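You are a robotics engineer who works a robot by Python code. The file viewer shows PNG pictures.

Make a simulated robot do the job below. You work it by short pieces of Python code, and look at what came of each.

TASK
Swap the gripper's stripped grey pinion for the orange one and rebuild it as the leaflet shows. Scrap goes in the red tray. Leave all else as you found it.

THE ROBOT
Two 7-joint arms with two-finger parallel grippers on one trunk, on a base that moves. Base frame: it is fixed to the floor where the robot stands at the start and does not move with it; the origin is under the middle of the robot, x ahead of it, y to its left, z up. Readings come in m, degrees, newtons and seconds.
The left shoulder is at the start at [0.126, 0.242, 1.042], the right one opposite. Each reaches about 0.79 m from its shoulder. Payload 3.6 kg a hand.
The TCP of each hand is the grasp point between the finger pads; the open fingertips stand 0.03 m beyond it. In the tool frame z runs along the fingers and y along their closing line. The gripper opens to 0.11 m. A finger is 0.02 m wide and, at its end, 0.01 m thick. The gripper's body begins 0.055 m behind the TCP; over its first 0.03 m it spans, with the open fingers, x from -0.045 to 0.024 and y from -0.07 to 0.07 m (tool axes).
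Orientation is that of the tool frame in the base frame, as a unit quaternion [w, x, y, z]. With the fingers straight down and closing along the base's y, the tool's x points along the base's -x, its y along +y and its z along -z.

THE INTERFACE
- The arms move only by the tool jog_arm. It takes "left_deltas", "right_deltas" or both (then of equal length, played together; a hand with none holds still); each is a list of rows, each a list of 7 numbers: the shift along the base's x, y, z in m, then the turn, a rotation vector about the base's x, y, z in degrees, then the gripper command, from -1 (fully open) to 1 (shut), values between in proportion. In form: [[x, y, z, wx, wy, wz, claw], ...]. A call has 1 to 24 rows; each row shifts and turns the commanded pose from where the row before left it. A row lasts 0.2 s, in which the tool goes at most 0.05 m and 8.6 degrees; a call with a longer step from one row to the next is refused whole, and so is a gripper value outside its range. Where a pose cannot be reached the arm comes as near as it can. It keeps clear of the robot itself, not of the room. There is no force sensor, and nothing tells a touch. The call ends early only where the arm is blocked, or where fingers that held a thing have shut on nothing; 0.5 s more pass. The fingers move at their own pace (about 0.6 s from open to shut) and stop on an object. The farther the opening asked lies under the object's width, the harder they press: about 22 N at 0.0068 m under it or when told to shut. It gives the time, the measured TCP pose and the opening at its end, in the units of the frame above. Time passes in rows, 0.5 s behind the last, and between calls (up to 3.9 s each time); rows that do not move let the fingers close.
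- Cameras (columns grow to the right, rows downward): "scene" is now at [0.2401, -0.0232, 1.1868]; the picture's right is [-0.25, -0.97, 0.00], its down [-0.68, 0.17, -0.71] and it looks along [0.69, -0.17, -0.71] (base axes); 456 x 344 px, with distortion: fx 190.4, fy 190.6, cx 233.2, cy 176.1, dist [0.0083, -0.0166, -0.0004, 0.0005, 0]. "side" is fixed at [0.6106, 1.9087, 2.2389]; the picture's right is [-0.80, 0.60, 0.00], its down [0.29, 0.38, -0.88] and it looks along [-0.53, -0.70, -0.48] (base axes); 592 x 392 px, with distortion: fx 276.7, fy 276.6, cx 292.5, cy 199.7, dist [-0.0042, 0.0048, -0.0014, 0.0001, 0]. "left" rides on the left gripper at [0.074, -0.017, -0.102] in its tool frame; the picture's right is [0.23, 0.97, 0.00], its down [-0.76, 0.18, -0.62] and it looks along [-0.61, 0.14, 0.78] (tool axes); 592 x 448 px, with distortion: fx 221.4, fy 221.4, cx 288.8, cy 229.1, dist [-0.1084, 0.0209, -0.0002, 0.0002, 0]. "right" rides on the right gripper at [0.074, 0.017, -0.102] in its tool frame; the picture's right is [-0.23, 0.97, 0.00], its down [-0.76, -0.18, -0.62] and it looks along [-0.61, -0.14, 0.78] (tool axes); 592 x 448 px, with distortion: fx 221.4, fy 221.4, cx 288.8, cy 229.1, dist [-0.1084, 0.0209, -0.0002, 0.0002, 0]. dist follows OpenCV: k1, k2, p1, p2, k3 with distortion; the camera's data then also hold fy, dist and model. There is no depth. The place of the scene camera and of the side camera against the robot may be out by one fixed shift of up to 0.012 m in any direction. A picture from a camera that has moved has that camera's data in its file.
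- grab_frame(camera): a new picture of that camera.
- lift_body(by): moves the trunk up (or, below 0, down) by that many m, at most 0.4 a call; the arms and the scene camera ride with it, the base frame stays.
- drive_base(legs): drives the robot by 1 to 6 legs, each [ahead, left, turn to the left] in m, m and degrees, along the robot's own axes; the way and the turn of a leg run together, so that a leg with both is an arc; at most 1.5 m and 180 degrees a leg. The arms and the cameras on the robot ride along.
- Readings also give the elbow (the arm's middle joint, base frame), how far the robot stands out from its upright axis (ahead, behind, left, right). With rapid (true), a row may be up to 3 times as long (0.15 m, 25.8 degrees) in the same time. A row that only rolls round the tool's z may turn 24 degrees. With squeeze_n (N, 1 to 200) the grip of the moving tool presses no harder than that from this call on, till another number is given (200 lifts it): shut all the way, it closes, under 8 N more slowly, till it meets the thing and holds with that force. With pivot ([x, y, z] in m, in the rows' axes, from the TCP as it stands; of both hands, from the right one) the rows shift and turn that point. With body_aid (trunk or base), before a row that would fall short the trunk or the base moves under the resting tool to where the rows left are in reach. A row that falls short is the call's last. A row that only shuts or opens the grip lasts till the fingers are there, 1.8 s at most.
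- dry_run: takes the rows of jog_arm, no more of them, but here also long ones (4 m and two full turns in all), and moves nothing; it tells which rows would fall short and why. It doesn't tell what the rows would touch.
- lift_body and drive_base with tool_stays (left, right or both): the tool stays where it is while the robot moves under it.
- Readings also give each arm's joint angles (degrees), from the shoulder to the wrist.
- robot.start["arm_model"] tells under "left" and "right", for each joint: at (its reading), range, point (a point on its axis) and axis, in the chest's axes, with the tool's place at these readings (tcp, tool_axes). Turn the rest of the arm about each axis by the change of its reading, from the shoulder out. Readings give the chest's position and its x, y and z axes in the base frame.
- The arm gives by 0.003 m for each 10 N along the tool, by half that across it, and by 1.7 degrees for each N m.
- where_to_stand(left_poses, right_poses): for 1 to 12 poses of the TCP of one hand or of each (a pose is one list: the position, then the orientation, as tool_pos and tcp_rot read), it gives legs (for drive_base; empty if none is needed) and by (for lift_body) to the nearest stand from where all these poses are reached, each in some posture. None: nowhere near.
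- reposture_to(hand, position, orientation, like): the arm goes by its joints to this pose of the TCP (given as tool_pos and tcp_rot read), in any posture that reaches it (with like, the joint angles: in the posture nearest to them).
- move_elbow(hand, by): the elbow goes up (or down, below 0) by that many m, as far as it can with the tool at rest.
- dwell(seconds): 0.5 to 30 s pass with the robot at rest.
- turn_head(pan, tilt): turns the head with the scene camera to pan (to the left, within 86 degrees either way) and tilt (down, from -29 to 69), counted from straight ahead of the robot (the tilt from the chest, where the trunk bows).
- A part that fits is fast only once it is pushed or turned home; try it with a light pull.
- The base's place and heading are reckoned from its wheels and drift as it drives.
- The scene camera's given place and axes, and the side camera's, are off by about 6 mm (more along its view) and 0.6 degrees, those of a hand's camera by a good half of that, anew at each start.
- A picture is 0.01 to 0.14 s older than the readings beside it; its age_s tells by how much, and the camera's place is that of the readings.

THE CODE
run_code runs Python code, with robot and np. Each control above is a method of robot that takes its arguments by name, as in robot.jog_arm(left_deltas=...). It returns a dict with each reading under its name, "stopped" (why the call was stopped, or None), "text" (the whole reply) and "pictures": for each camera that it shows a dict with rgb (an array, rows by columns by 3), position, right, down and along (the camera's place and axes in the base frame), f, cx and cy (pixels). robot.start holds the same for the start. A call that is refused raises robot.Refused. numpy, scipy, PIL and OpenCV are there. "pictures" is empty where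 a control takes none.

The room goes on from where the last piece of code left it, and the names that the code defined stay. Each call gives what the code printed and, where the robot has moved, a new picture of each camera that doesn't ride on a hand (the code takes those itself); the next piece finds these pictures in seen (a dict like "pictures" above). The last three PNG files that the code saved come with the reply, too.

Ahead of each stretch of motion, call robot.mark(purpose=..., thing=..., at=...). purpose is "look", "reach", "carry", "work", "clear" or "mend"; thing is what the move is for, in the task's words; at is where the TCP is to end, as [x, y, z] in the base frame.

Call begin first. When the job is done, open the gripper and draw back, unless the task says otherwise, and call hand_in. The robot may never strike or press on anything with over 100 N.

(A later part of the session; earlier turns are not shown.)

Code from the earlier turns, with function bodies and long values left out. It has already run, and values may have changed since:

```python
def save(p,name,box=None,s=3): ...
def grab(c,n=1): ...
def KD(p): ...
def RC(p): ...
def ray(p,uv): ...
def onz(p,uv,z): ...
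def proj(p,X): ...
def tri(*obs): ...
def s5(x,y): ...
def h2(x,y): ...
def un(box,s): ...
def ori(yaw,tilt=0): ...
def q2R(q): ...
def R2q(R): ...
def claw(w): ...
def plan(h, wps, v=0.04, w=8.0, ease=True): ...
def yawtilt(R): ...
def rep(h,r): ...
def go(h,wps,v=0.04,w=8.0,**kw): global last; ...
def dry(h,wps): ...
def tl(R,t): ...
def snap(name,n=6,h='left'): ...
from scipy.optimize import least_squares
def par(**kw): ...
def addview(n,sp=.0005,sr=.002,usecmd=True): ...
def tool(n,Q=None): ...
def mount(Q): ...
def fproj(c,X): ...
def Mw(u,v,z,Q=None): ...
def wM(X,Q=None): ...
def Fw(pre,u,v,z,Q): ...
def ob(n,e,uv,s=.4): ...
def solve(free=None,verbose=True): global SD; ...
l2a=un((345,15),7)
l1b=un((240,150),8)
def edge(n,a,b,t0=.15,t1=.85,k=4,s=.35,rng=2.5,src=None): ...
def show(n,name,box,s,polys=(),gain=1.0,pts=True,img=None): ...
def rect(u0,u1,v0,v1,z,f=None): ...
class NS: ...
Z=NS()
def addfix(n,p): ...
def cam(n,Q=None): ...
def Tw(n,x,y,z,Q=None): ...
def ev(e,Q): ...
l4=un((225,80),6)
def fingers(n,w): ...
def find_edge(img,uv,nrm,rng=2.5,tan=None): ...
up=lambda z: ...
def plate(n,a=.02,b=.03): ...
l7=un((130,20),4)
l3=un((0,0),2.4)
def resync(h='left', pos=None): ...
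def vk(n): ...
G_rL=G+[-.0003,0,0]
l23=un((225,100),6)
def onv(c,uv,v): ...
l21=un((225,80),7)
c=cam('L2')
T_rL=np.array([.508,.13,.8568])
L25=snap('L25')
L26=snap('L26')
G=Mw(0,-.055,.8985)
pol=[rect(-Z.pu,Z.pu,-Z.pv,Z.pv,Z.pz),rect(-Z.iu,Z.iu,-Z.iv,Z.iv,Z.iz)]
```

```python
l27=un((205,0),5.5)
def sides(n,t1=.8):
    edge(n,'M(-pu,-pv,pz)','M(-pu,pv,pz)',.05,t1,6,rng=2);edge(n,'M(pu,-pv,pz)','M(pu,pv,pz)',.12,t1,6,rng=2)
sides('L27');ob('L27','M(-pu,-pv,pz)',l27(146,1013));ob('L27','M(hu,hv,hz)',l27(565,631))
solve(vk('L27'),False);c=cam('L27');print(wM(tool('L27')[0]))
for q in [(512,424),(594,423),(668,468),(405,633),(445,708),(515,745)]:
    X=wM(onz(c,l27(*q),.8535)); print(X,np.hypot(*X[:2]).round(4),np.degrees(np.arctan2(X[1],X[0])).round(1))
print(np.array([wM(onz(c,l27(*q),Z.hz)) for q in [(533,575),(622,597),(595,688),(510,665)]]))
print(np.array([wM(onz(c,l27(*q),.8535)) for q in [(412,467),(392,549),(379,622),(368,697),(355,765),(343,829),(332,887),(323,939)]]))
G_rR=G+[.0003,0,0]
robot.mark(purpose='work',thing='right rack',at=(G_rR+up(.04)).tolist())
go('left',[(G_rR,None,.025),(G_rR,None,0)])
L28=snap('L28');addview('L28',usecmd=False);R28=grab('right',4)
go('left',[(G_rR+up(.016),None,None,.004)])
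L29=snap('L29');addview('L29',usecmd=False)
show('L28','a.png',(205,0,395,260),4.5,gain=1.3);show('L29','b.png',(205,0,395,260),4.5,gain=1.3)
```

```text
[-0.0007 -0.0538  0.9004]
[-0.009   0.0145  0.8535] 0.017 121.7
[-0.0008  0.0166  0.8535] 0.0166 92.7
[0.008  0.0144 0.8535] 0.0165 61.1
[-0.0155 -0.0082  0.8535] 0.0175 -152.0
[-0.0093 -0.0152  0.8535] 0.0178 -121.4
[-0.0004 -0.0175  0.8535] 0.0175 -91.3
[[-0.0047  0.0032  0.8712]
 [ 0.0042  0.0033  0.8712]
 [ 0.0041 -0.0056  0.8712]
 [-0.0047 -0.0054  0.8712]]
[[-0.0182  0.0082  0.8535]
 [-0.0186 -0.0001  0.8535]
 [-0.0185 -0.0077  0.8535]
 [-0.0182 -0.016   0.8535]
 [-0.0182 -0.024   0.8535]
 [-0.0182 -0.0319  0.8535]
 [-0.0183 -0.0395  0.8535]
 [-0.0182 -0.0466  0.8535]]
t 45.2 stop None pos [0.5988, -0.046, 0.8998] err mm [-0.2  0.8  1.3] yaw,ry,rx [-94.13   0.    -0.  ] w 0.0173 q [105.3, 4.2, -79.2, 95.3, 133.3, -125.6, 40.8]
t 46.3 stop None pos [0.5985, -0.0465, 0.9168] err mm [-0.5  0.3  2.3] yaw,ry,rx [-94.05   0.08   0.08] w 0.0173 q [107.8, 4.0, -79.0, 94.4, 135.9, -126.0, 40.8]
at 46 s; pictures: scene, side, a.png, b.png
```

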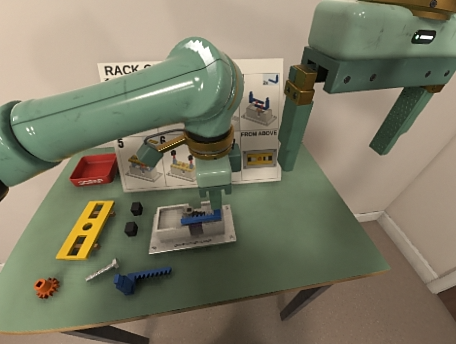

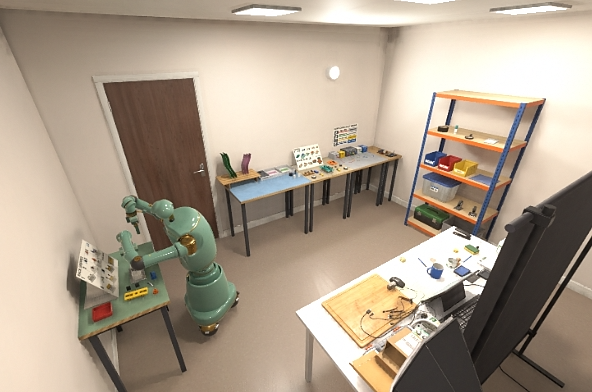

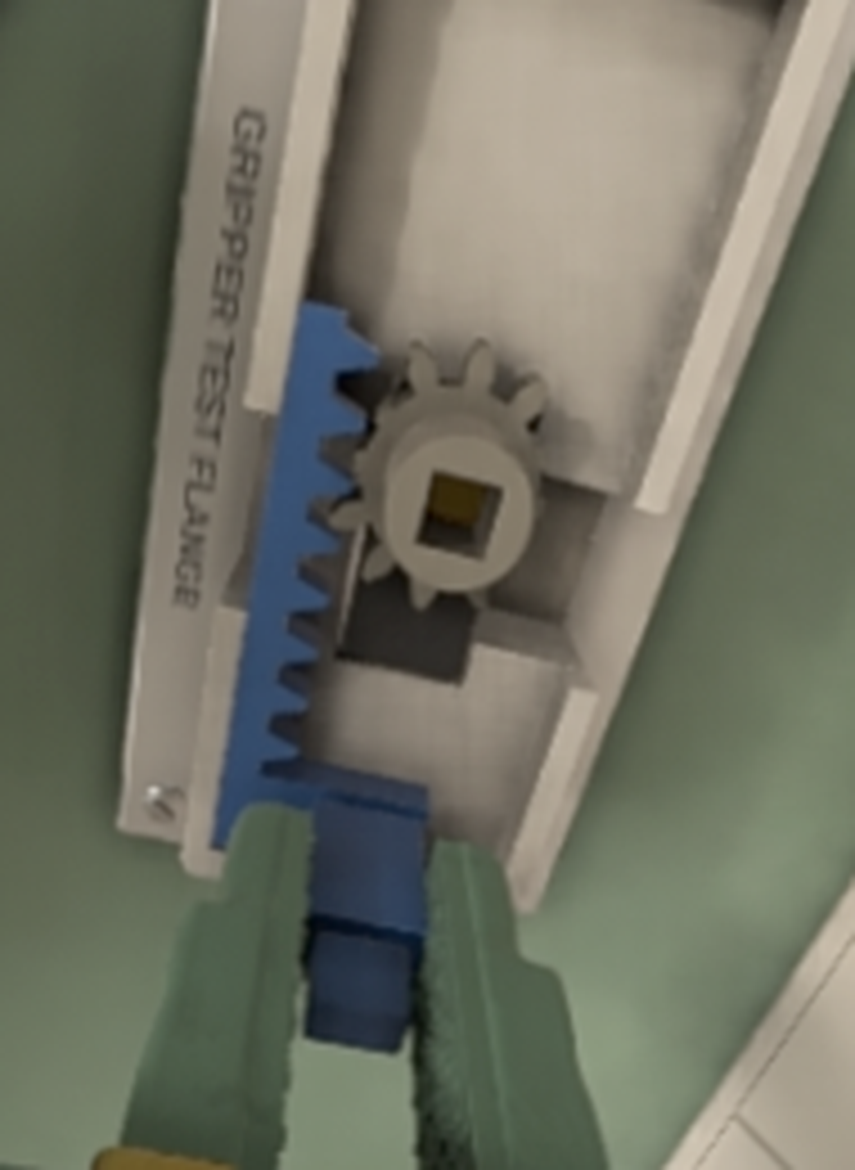

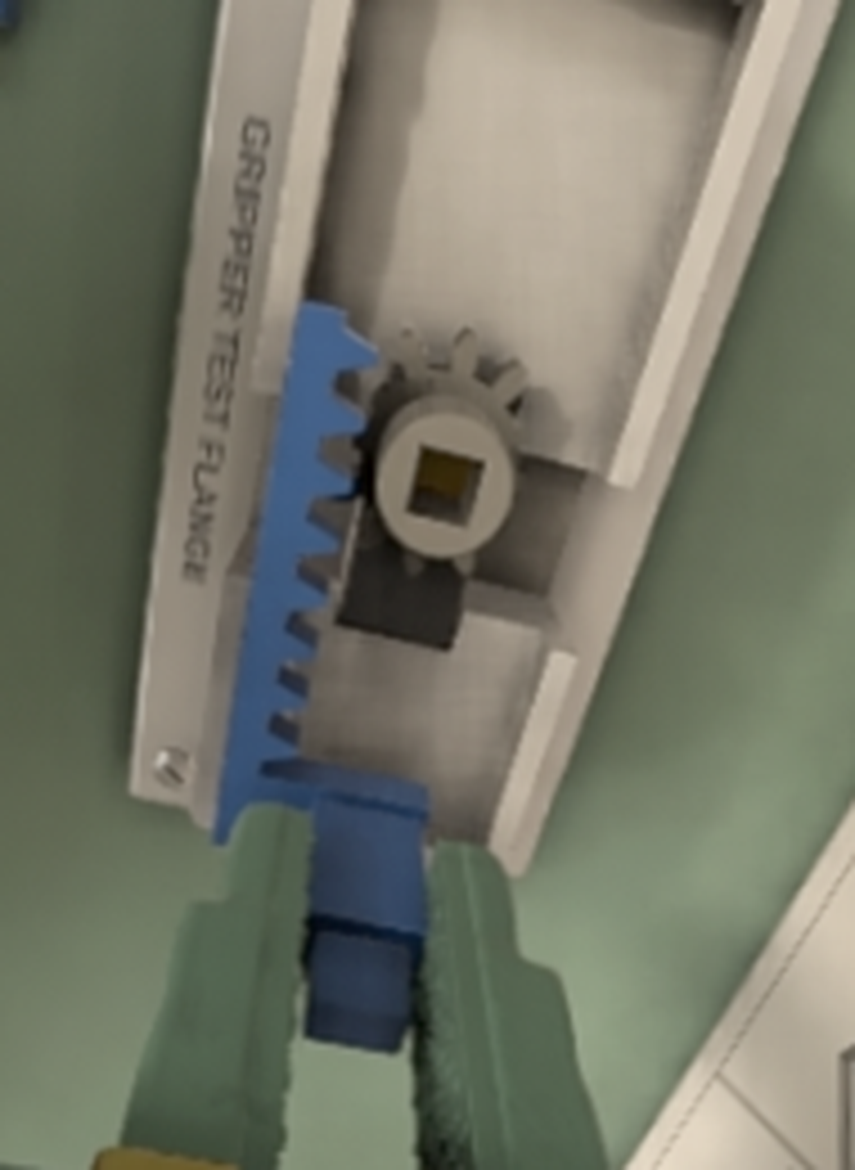

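```python
T_rR=np.array([.516,-.027,.8563])
wp=[(G_rR+up(.032),None,None,.025),((.56,-.035,.93),),((.524,-.028,.915),),(T_rR+up(.03),),(T_rR+up(.008),),(T_rR+up(.003),),(T_rR,)]
dry('left',wp)
robot.mark(purpose='carry',thing='right rack',at=T_rR.tolist())
r=go('left',wp)
L30=snap('L30');addview('L30',usecmd=False);print(L30['T0'][0])
show('L30','a.png',(165,0,475,280),3,gain=1.3)
```

```text
every row is in reach
t 48.2 stop None pos [0.5134, -0.0278, 0.8595] err mm [-2.6 -0.8  3.2] yaw,ry,rx [-94.05   0.08   0.08] w 0.0173 q [101.6, 7.4, -84.2, 115.2, 127.9, -119.7, 53.8]
[ 0.5137 -0.0277  0.8593]
at 48 s; pictures: scene, side, a.png
```

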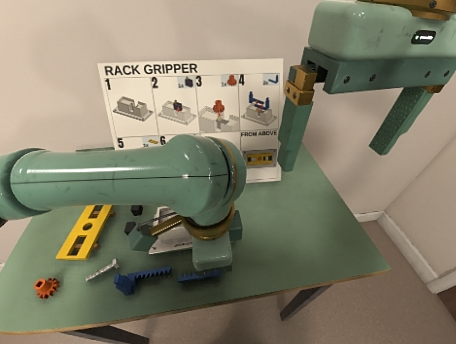

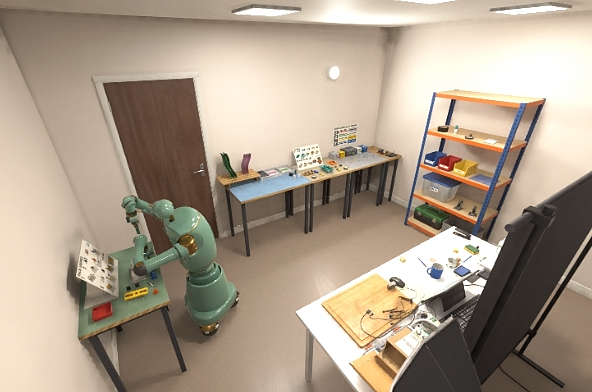

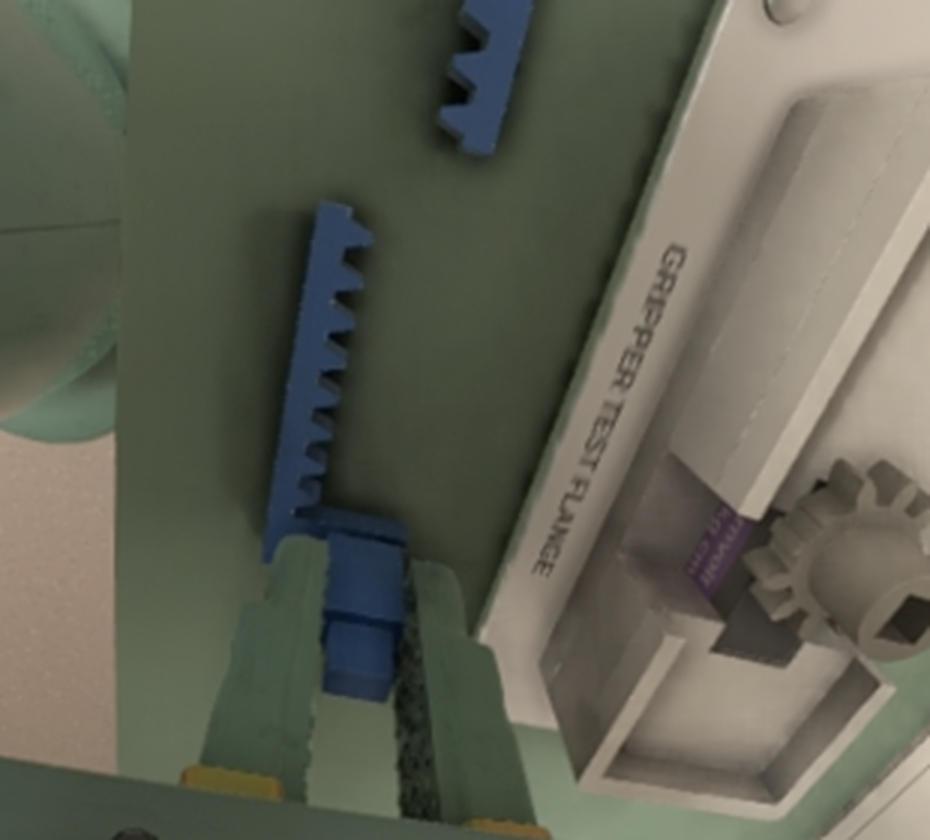

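```python
T_rR=T_rR-up(.0015)
go('left',[(T_rR,)])
L31=snap('L31');addview('L31',usecmd=False);print(L31['T0'][0])
robot.mark(purpose='clear',thing='right rack',at=(T_rR+up(.05)).tolist())
go('left',[(T_rR,None,.03)])
L32=snap('L32');addview('L32',usecmd=False);print(L32['T0'][0])
G=Mw(0,0,.887)
robot.mark(purpose='reach',thing='stripped grey pinion',at=G.tolist())
go('left',[(T_rR+up(.045),None,None,.025),((.545,-.015,.925),),(Mw(-.012,-.003,.925),),(G+up(.022),),(G+up(.008),None,None,.02),(G,None,None,.004)])
L33=snap('L33');addview('L33',usecmd=False)
print(wM(tool('L33')[0]))
show('L32','a.png',(165,0,475,280),3,gain=1.3);show('L33','b.png',(205,0,405,280),5,pol,gain=1.2)
```

```text
t 48.7 stop None pos [0.5142, -0.0279, 0.8564] err mm [-1.8 -0.9  1.6] yaw,ry,rx [-94.05   0.08   0.08] w 0.0173 q [101.4, 7.4, -84.2, 115.1, 127.6, -119.6, 53.6]
[ 0.5147 -0.0274  0.8568]
t 49.3 stop None pos [0.5138, -0.0277, 0.8559] err mm [-2.2 -0.7  1.1] yaw,ry,rx [-94.05   0.08   0.08] w 0.0298 q [101.3, 7.5, -84.3, 115.2, 127.5, -119.6, 53.7]
[ 0.5143 -0.0272  0.8563]
t 51.6 stop None pos [0.6026, 0.0091, 0.8888] err mm [-0.4  1.1  1.8] yaw,ry,rx [-94.05   0.08   0.08] w 0.0298 q [102.6, 13.9, -78.4, 103.5, 132.9, -126.4, 39.4]
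[-0.0002  0.0011  0.8886]
at 52 s; pictures: scene, side, a.png, b.png
```

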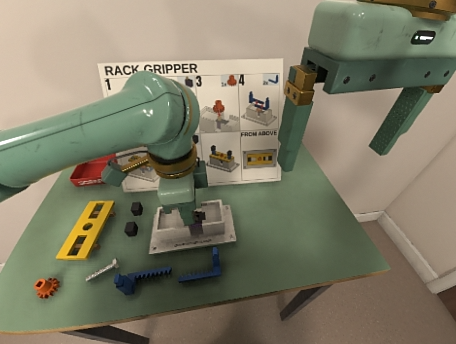

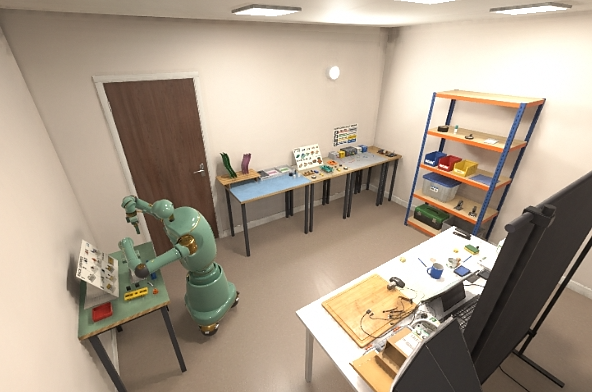

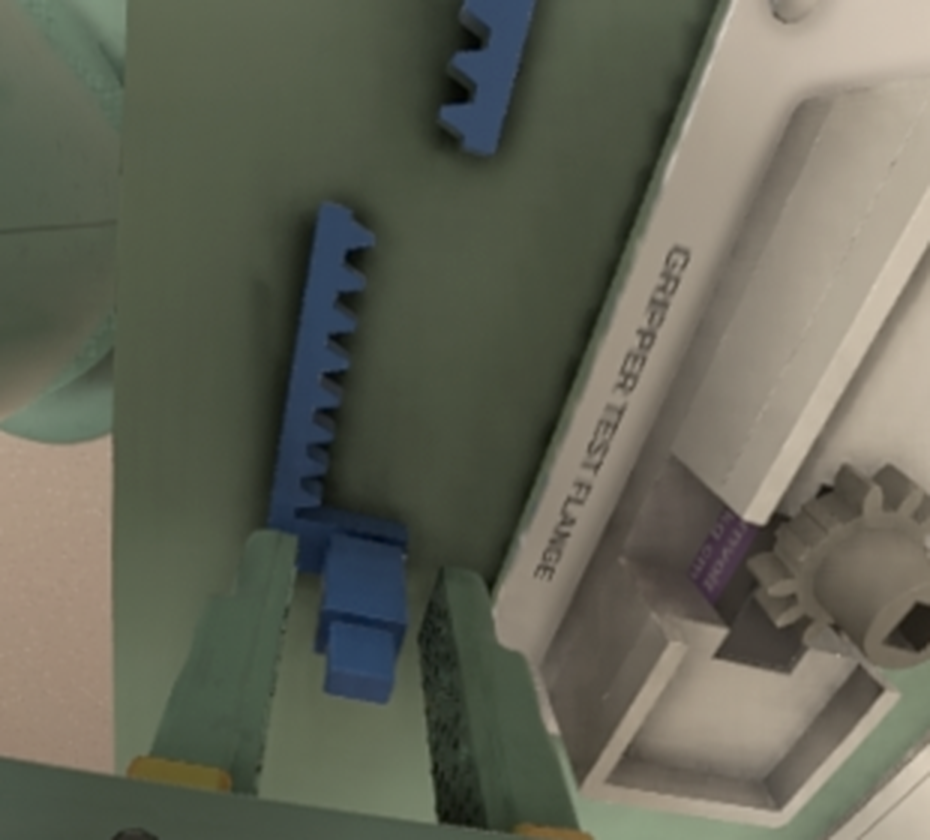

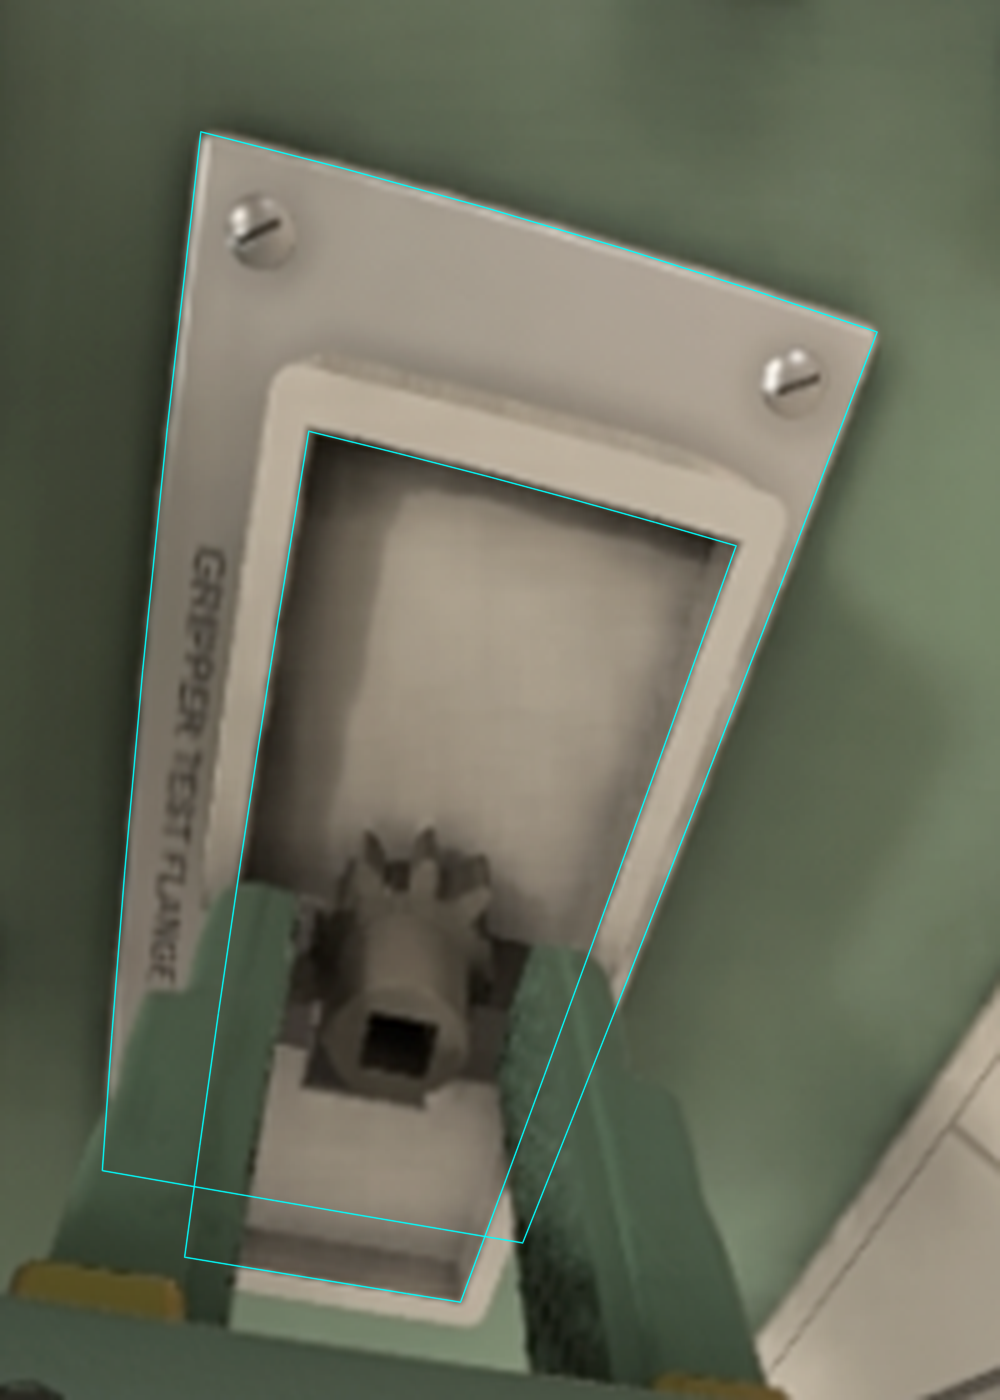

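```python
G_p=G+[0,-.001,-.0008]
robot.mark(purpose='work',thing='stripped grey pinion',at=(G_p+up(.04)).tolist())
go('left',[(G_p,None,.026),(G_p,None,0)])
L34=snap('L34');addview('L34',usecmd=False);R34=grab('right',4)
go('left',[(G_p+up(.02),None,None,.005),(G_p+up(.045),None,None,.013)])
L35=snap('L35');addview('L35',usecmd=False);R35=grab('right',4)
show('L34','a.png',(205,0,405,280),4,gain=1.4);show('L35','b.png',(205,0,405,280),4,gain=1.4);save(R35,'c.png',(345,112,525,232),7)
```

```text
t 52.3 stop None pos [0.6036, 0.0075, 0.8871] err mm [0.6 0.5 0.9] yaw,ry,rx [-94.05   0.08   0.08] w 0.0167 q [102.5, 13.7, -78.5, 103.3, 132.7, -126.3, 39.3]
t 53.9 stop None pos [0.6024, 0.0068, 0.9318] err mm [-0.6 -0.2  0.6] yaw,ry,rx [-94.05   0.08   0.08] w 0.0167 q [109.8, 13.5, -78.3, 101.8, 140.1, -126.8, 39.8]
at 54 s; pictures: scene, side, a.png, b.png, c.png
```

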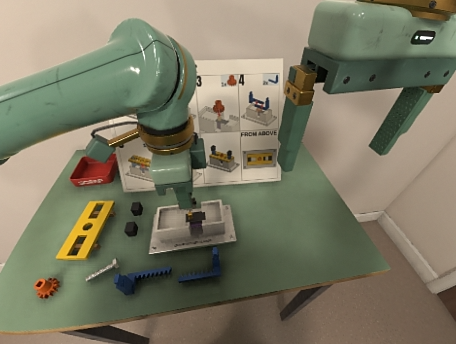

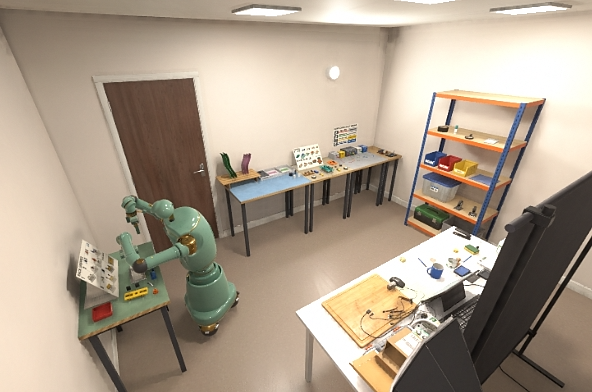

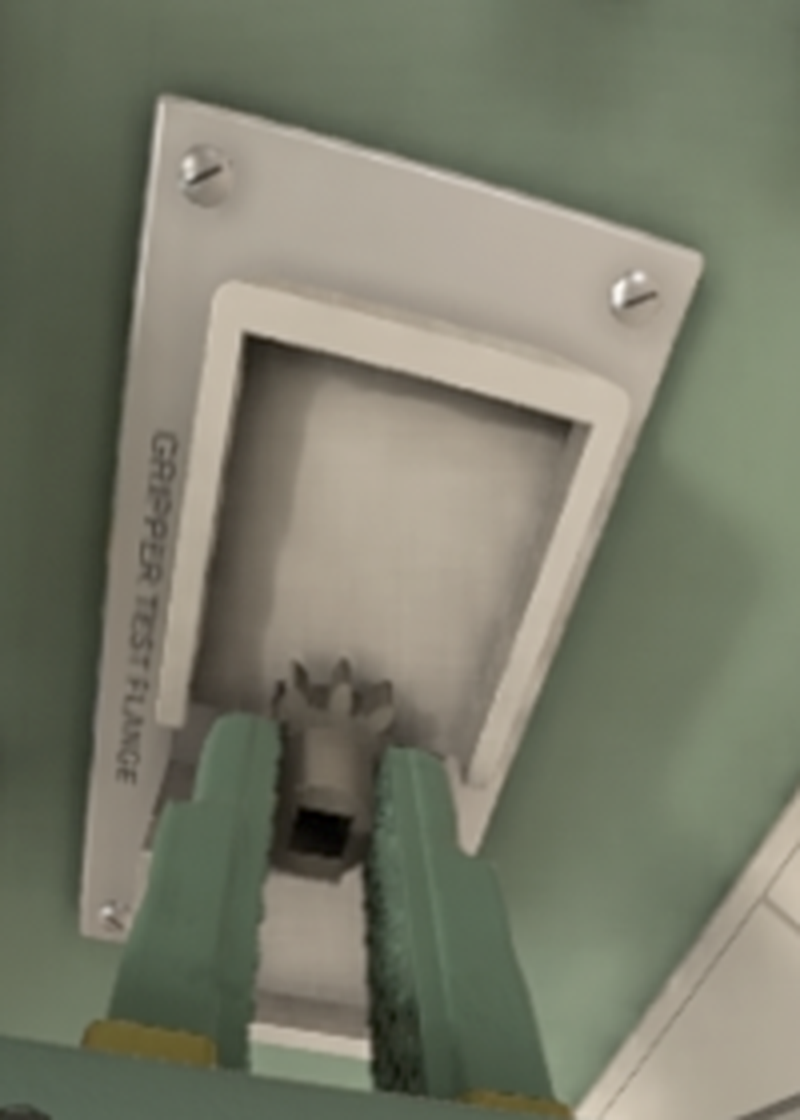

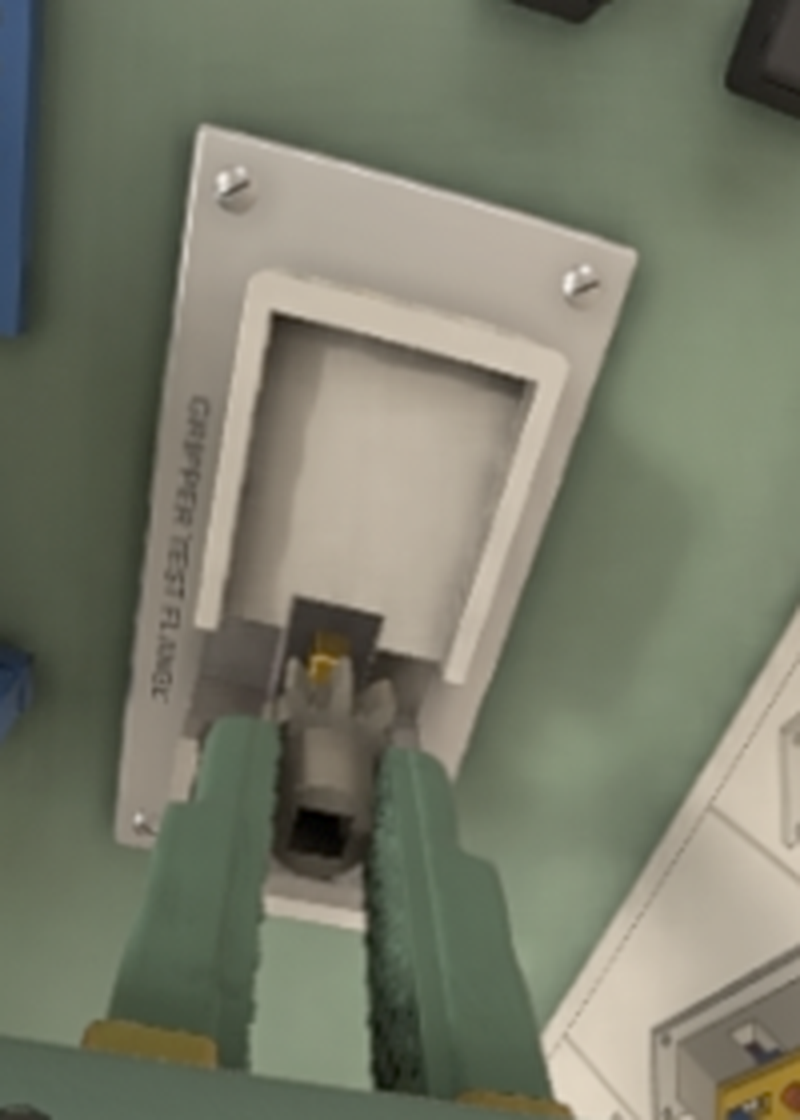

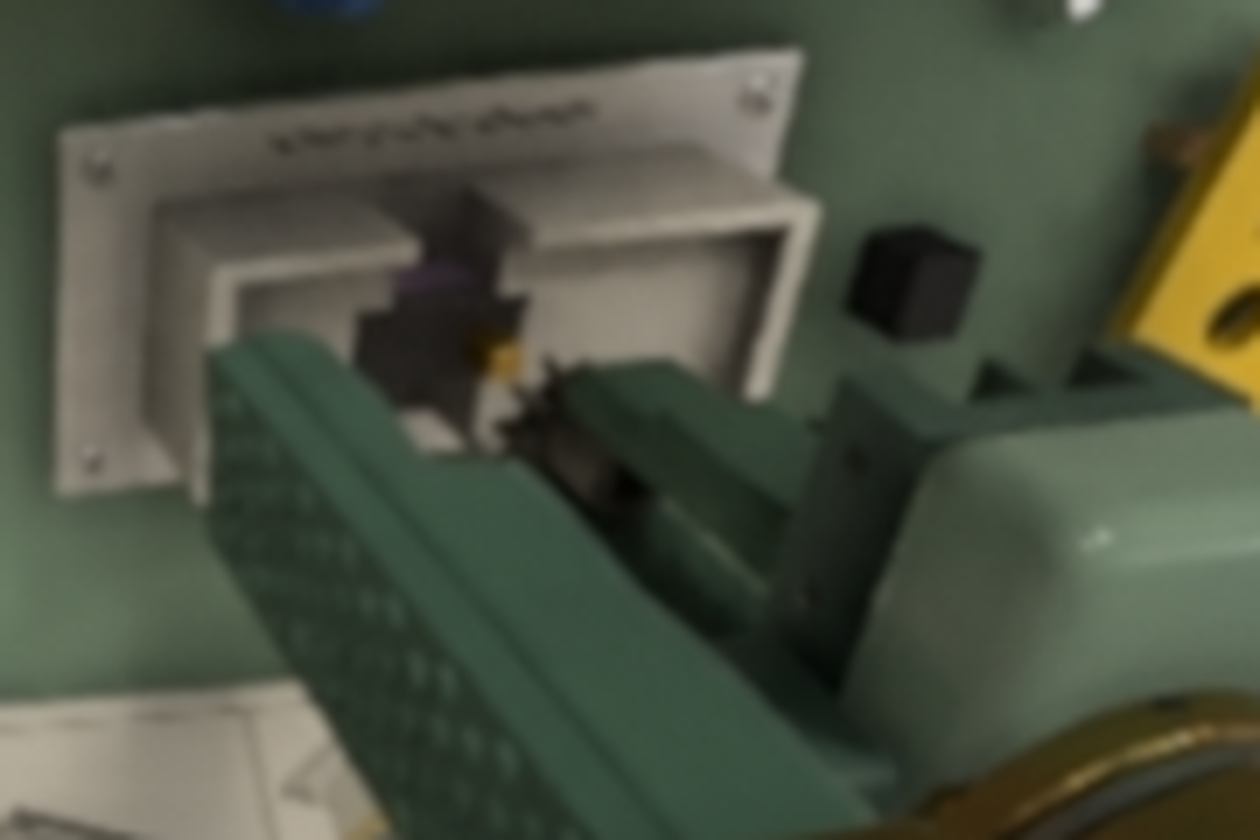

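```python
l34=un((205,0),4); s3=un((0,0),3)
def top_refs(n):
    plate(n,0,.03)
    edge(n,'M(-iu,iv,iz)','M(iu,iv,iz)',.1,.85,4,rng=2);edge(n,'M(-iu,iv,iz)','M(-iu,.012,iz)',.1,.85,4,rng=2)
for n in ['L33','L34','L35']: top_refs(n)
ob('L33','M(hu,hv,hz)',un((205,0),5)(398,1043));ob('L34','M(hu,hv,hz)',l34(321,833));ob('L34','M(-pu,-pv,pz)',l34(80,935));ob('L35','M(-pu,-pv,pz)',l34(113,841));ob('L34','M(iu,iv,iz)',l34(594,424));ob('L35','M(iu,iv,iz)',l34(538,381))
sides('L28');sides('L29');l28=un((205,0),4.5);ob('L28','M(-pu,-pv,pz)',l28(116,829));ob('L28','M(hu,hv,hz)',l28(459,515));ob('L29','M(-pu,-pv,pz)',l28(129,794));ob('L29','M(hu,hv,hz)',l28(446,486))
import time;t0=time.time();solve();print(time.time()-t0)
for n in ['L5','L11','L16','L23','L28','L34']: print(n,wM(tool(n)[0]),yawtilt(tool(n)[1]))
c2,cS=cam('L2'),cam('S')
print(tri((c2,l3(1112,533)),(cS,s3(210,536))),tri((c2,l3(1103,620)),(cS,s3(250,467))))
print(np.array([onz(c2,l3(*q),.83) for q in [(958,565),(1113,527),(1104,622),(976,653)]]))
print('leaflet',onz(cam('L7'),l7(1072,520),.8007))
for n,f,qs in [('L2',l2a,[(516,147),(577,153),(559,230),(499,222)]),('L1',l1b,[(798,217),(827,251),(790,280),(761,247)])]:
    B=np.array([onz(cam(n),f(*q),.829) for q in qs]);print(B.mean(0),[np.degrees(np.arctan2(*(B[i]-B[i-1])[[1,0]]))%90 for i in range(4)])
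B=np.array([onz(c2,l2a(*q),.811) for q in [(559,78),(511,56),(455,71),(397,124),(366,192),(367,259),(401,310),(450,330),(502,316)]])
o=least_squares(lambda x:np.hypot(B[:,0]-x[0],B[:,1]-x[1])-x[2],[.538,.274,.017]).x;print(o,np.degrees(np.arctan2(B[:,1]-o[1],B[:,0]-o[0]))%30)
```

```text
mx=-0.0(0.4) my=2.1(0.2) mz=2.0(1.1) ma=5.6(0.8) mb=-0.0(1.4) mc=-3.2(1.6) L1_x=-0.2(0.4) L1_y=0.2(0.4) L1_z=0.5(0.4) L2_x=0.2(0.4) L2_y=0.3(0.3) L2_z=-0.2(0.4) L3_x=-0.0(0.2) L3_y=-0.8(0.3) L3_z=-0.4(0.3) cx=602.9(0.2) cy=8.0(0.4) th=-76.6(1.6) pu=47.5(0.1) pv=89.4(0.2) pz=805.3(1.2) cu=28.7(0.2) cv=67.3(0.3) cz=862.4(1.1) hz=871.2(1.1) su=9.7(0.1) s0=20.0(0.1) s1=62.6(0.2) du=11.9(0.1) dv=8.7(0.2) dz=908.9(1.2) dz0=887.2(1.6) dL=55.5(0.4) dR=-56.3(0.5) ox=537.6(0.8) oy=274.9(1.2) oz=828.7(2.7) oth=600.0(500.0) ob_=4.0(20.0) Hx=646.3(0.5) Hy=226.2(0.5) Hth=-205.4(3.3) Hu=43.7(0.2) Hu2=35.9(0.2) Hv=33.8(0.2) Hz=813.3(1.2) fx=9.6(0.1) fz=29.7(0.9) fw=0.7(0.2) L4_x=-0.7(0.2) L4_y=0.4(0.2) L4_z=0.1(0.3) R_x=2.8(2.9) R_y=2.2(2.6) R_z=-0.8(2.5) S_x=-4.3(3.5) S_y=-1.5(3.3) S_z=1.5(2.8) cz0=854.1(1.3) L5_x=0.1(0.2) L5_y=0.4(0.3) L5_z=-0.4(0.4) L6_x=0.1(0.3) L6_y=0.0(0.3) L6_z=0.1(0.4) tz=800.7(1.3) L7_x=-0.3(0.4) L7_y=-0.5(0.3) L7_z=0.2(0.4) L8_x=-0.0(0.5) L8_y=0.0(0.5) L8_z=-0.0(0.5) L9_x=-0.0(0.5) L9_y=0.0(0.5) L9_z=0.0(0.5) L10_x=0.3(0.2) L10_y=-0.1(0.2) L10_z=0.2(0.3) L11_x=0.6(0.2) L11_y=-0.2(0.2) L11_z=0.3(0.3) L12_x=0.1(0.3) L12_y=-0.3(0.3) L12_z=0.4(0.4) L13_x=0.0(0.5) L13_y=0.0(0.5) L13_z=-0.0(0.5) L14_x=0.0(0.5) L14_y=0.0(0.5) L14_z=-0.0(0.5) L15_x=-0.5(0.2) L15_y=0.1(0.2) L15_z=-0.1(0.3) hu=-0.2(0.1) hv=-1.0(0.2) ku=8.9(0.2) kv=6.0(0.2) kz=887.5(1.3) gu=6.3(0.2) gv=3.4(0.1) gz=903.2(1.3) kL=54.4(0.3) L16_x=0.4(0.2) L16_y=0.0(0.2) L16_z=-0.0(0.3) L17_x=-0.4(0.3) L17_y=-0.0(0.2) L17_z=0.1(0.4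) L18_x=0.0(0.5) L18_y=0.0(0.5) L18_z=-0.0(0.5) L19_x=-0.0(0.5) L19_y=0.0(0.5) L19_z=0.0(0.5) L20_x=0.0(0.5) L20_y=-0.0(0.5) L20_z=0.0(0.5) L21_x=0.8(0.3) L21_y=0.5(0.3) L21_z=0.2(0.4) L22_x=0.2(0.2) L22_y=-0.6(0.3) L22_z=-0.2(0.4) L23_x=-0.0(0.2) L23_y=0.4(0.2) L23_z=-0.4(0.3) L24_x=0.2(0.3) L24_y=-0.4(0.3) L24_z=-0.2(0.4) L25_x=-0.0(0.5) L25_y=0.0(0.5) L25_z=-0.0(0.5) L26_x=0.0(0.5) L26_y=-0.0(0.5) L26_z=0.0(0.5) L27_x=-0.2(0.2) L27_y=0.3(0.3) L27_z=-0.1(0.3) iu=24.3(0.1) iv=62.2(0.2) iz=854.3(1.2) L28_x=-0.2(0.2) L28_y=0.3(0.3) L28_z=-0.1(0.3) L29_x=0.5(0.3) L29_y=0.4(0.3) L29_z=-0.2(0.3) L30_x=-0.0(0.5) L30_y=-0.0(0.5) L30_z=-0.0(0.5) L31_x=-0.0(0.5) L31_y=-0.0(0.5) L31_z=0.0(0.5) L32_x=0.0(0.5) L32_y=0.0(0.5) L32_z=0.0(0.5) L33_x=-0.1(0.2) L33_y=-0.3(0.2) L33_z=-0.2(0.3) L34_x=-0.7(0.2) L34_y=0.0(0.2) L34_z=0.2(0.3) L35_x=-0.1(0.2) L35_y=-0.2(0.2) L35_z=0.1(0.3)
  out L4 M(su,-s0,cz) [0.88 0.04]
  out L6 M(su,-s0,cz) [ 0.98 -0.39]
  out L7 M(-pu,pv,pz) [-0.12 -1.19]
  out L15 M(-su,s0,cz0) [-1.39 -0.13]
  outE L3 M(-du,dL-dv,dz)-M(-du,dL+dv,dz) [ 0.16 -0.34 -0.77]
  outE L4 M(du,dL-dv,dz)-M(du,dL+dv,dz) [-0.28 -0.03  1.97]
15.120042085647583
L5 [-0.0001  0.0572  0.9243] [-94.1093   0.2011  -0.0677]
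L11 [ 0.     -0.0559  0.924 ] [-93.9732   0.1714  -0.0705]
L16 [0.     0.0004 0.8866] [-94.2895  -0.0292  -0.0657]
L23 [-0.0006  0.0533  0.9004] [-93.9449  -0.1601  -0.1072]
L28 [-0.0003 -0.054   0.9001] [-94.0286   0.1106   0.0359]
L34 [ 0.0002 -0.0005  0.8872] [-94.0837   0.1381   0.1179]
(array([0.8111, 0.3115, 0.8218]), [0.0004, 0.0004]) (array([0.9141, 0.3091, 0.8167]), [0.0005, 0.0005])
[[0.7801 0.2038 0.83  ]
 [0.797  0.3073 0.83  ]
 [0.8965 0.302  0.83  ]
 [0.8817 0.2023 0.83  ]]
leaflet [0.7475 0.1739 0.8007]
[0.5377 0.2747 0.829 ] [np.float64(63.61318766517866), np.float64(61.9524392222832), np.float64(64.43169464208898), np.float64(60.44726219896992)]
[0.5375 0.2749 0.829 ] [np.float64(58.020244618897124), np.float64(56.14476400869759), np.float64(57.533822886676425), np.float64(56.18580527588301)]
[0.5378 0.2743 0.0171] [ 4.4348  2.1292 29.6443  3.0515  3.4031  2.6656  4.6675  4.6862  2.5299]
at 54 s; pictures: none, as the robot has not moved
```

```python
print(onz(c2,l3(1148,631),.8007))
T=np.array([.835,.263,.847])
wp=[((.63,.11,.94),),((.68,.21,.94),),((.75,.255,.93),),((.815,.263,.905),),(T+up(.03),),(T+up(.006),),(T,)]
dry('left',wp)
robot.mark(purpose='carry',thing='stripped grey pinion',at=T.tolist())
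go('left',wp,v=.045)
L36=snap('L36');addview('L36',usecmd=False)
save(L36,'a.png',(0,0,592,300),2.4)
```

```text
[0.9756 0.359  0.8007]
every row is in reach
t 57.0 stop None pos [0.8343, 0.2647, 0.8486] err mm [-0.7  1.7  1.6] yaw,ry,rx [-94.13   0.    -0.  ] w 0.0167 q [95.6, 21.3, -58.1, 46.5, 107.5, -126.6, -30.1]
at 57 s; pictures: scene, side, a.png
```

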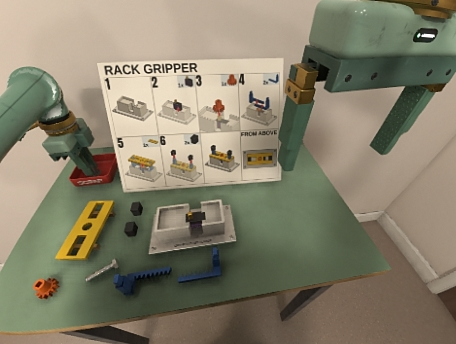

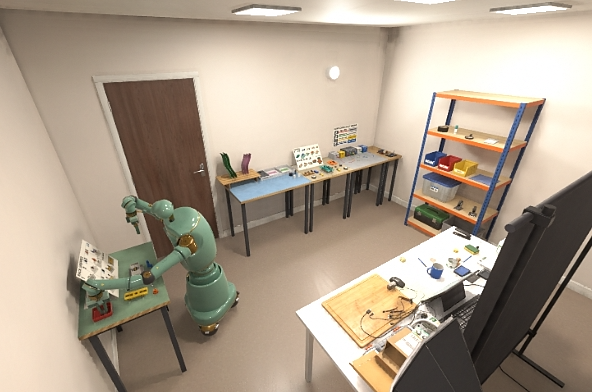

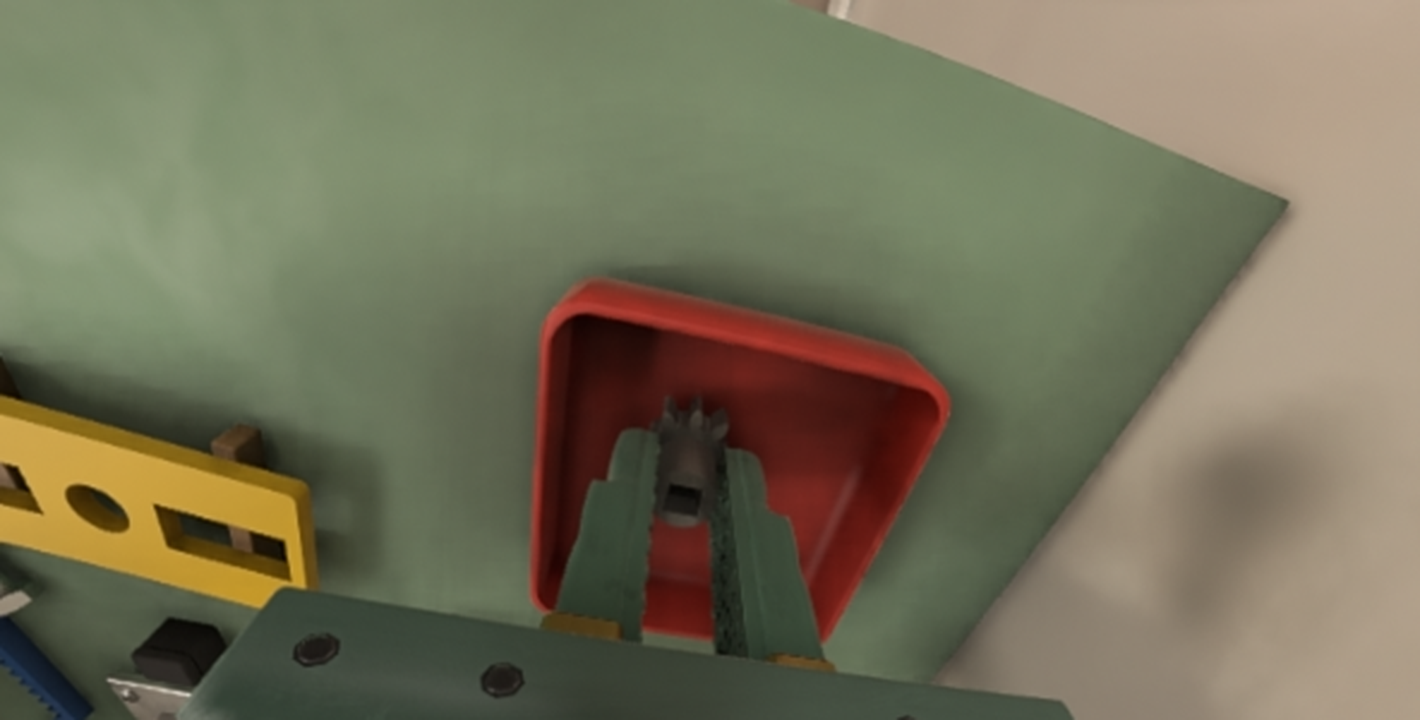

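```python
robot.mark(purpose='clear',thing='stripped grey pinion',at=(T+up(.04)).tolist())
go('left',[(T-up(.001),),(T-up(.001),None,.034)])
L37=snap('L37',2)
G=np.array([.5377,.2746,.843])
robot.mark(purpose='reach',thing='orange pinion',at=G.tolist())
go('left',[(T+up(.035),),((.79,.267,.91),),((.60,.273,.91),ori(-113)),(G+[.012,0,.055],ori(-117)),(G+up(.035),None,None,.012)],v=.048)
L38=snap('L38');addview('L38',usecmd=False)
save(L37,'a.png',(150,60,450,300),3);show('L38','b.png',(240,110,340,220),11,gain=1.2)
```

```text
t 57.7 stop None pos [0.8345, 0.2639, 0.8472] err mm [-0.5  0.9  1.2] yaw,ry,rx [-94.13   0.08  -0.08] w 0.0339 q [95.5, 21.1, -58.1, 46.2, 107.3, -126.4, -30.5]
t 60.5 stop None pos [0.5375, 0.2717, 0.8784] err mm [-0.2 -2.9  0.4] yaw,ry,rx [-117.07    0.1    -0.06] w 0.0339 q [86.3, 66.8, -60.3, 135.8, 137.9, -128.9, -3.8]
at 60 s; pictures: scene, side, a.png, b.png
```

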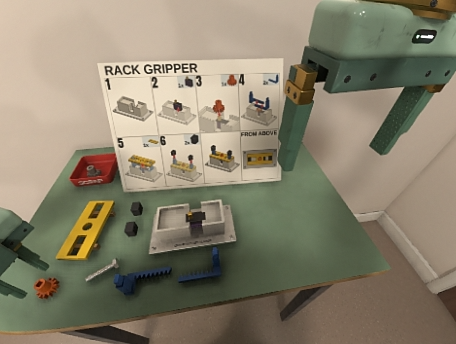

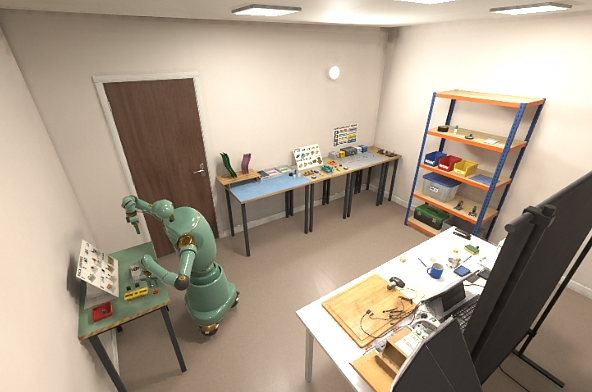

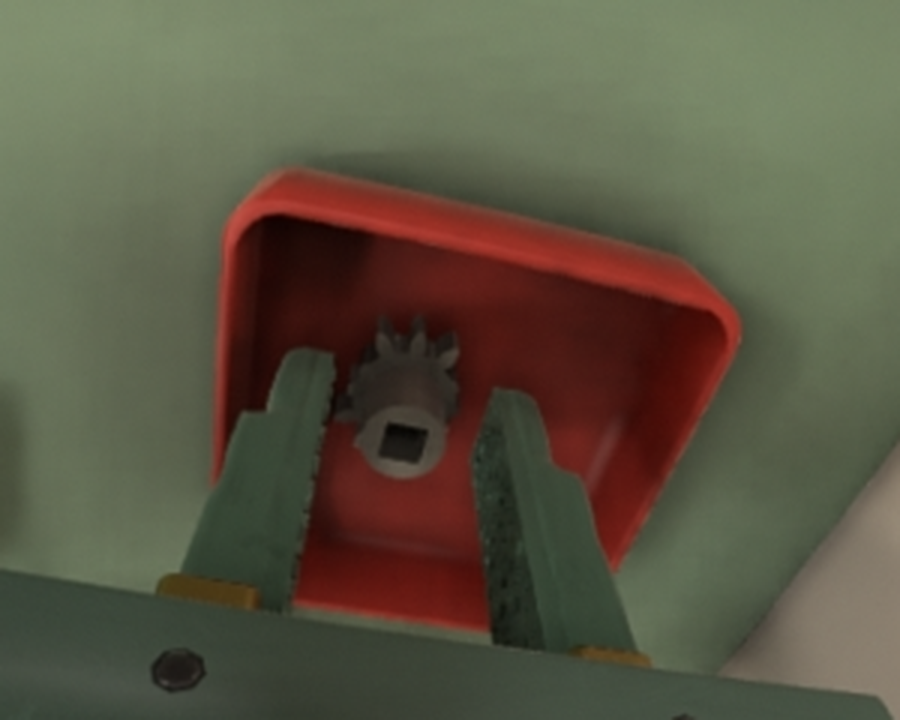

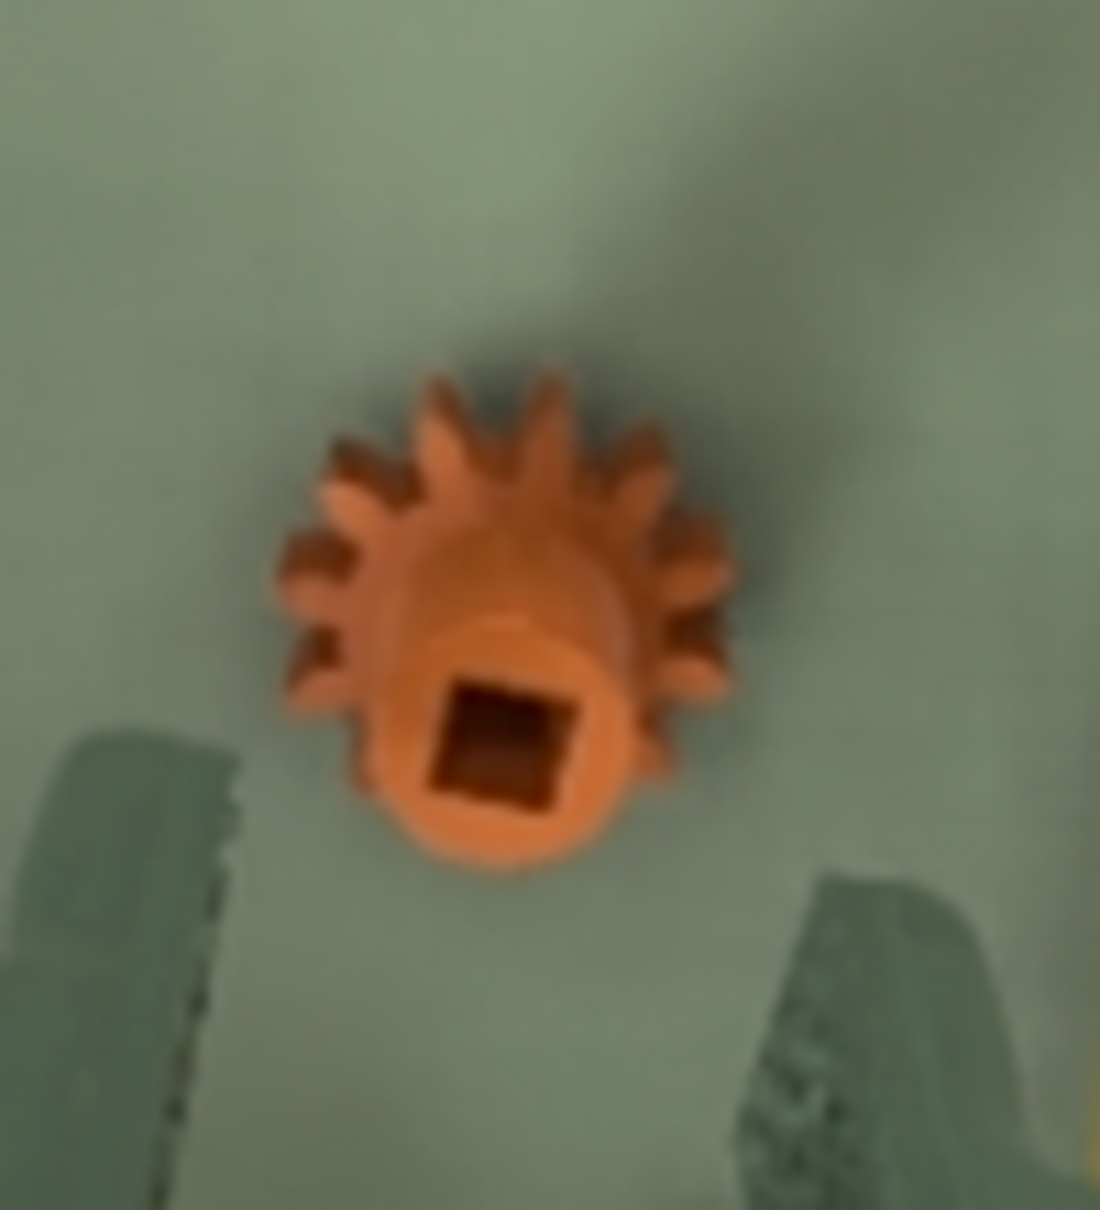

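```python
l38=un((240,110),11);c=cam('L38')
def square(c,f,qs,z):
    B=np.array([onz(c,f(*q),z) for q in qs]);m=B.mean(0);a=np.degrees(np.angle(np.mean(np.exp(4j*np.arctan2(B[:,1]-m[1],B[:,0]-m[0])))))/4+45
    return m,a%90,np.linalg.norm(B-m,axis=1).mean()*2**.5
print(square(c,l38,[(453,673),(585,703),(553,820),(423,787)],.8285))
def teeth(c,f,qs,z):
    B=np.array([onz(c,f(*q),z) for q in qs]);k=np.arange(len(B))
    best=None
    for sg in(1,-1):
        A=np.c_[np.ones(len(B)),np.exp(1j*sg*np.radians(30*k))];x,rs,_,_=np.linalg.lstsq(A,B[:,0]+1j*B[:,1],rcond=None)
        if best is None or rs<best[0]: best=(rs,x)
    x=best[1];return np.array([x[0].real,x[0].imag]),abs(x[1]),np.degrees(np.angle(x[1]))%30,np.sqrt(best[0]/len(B))
print(teeth(c,l38,[(290,702),(277,588),(323,485),(429,417),(560,412),(671,466),(733,568),(727,688),(665,775)],.8105))
print(tool('L38')[0],yawtilt(tool('L38')[1]))
print('old',square(cam('L27'),l27,[(533,575),(622,597),(595,688),(510,665)],Z.hz),square(cam('L10'),l4,[(441,83),(528,103),(502,192),(421,172)],Z.hz))
```

```text
(array([0.5386, 0.2762, 0.8285]), np.float64(61.25907149077514), np.float64(0.008848702180638348))
(array([0.5386, 0.2764]), np.float64(0.016855543757735434), np.float64(3.0844797405031272), array([0.0003]))
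[0.5375 0.2723 0.8782] [-116.9871    0.0426   -0.0485]
old (array([0.6026, 0.0068, 0.8712]), np.float64(85.2772809059601), np.float64(0.008812845801710519)) (array([0.6027, 0.007 , 0.8712]), np.float64(86.06623873426051), np.float64(0.008866814130605792))
at 60 s; pictures: none, as the robot has not moved
```

```python
G=np.array([.5383,.2760,.843])
robot.mark(purpose='reach',thing='orange pinion',at=G.tolist())
go('left',[(G+up(.008),ori(-117.5),.03,.015),(G,None,None,.004)])
L39=snap('L39');addview('L39',usecmd=False)
print(tool('L39')[0],yawtilt(tool('L39')[1]))
show('L39','a.png',(240,140,340,240),10,gain=1.2);show('L34','b.png',(240,140,340,240),10,gain=1.5)
```

```text
t 61.6 stop None pos [0.539, 0.2761, 0.8455] err mm [0.7 0.1 2.5] yaw,ry,rx [-117.48    0.04   -0.16] w 0.0297 q [78.7, 67.2, -59.5, 135.6, 128.9, -124.6, -9.0]
[0.5384 0.2761 0.8451] [-117.4798    0.0528   -0.1277]
at 62 s; pictures: scene, side, a.png, b.png
```

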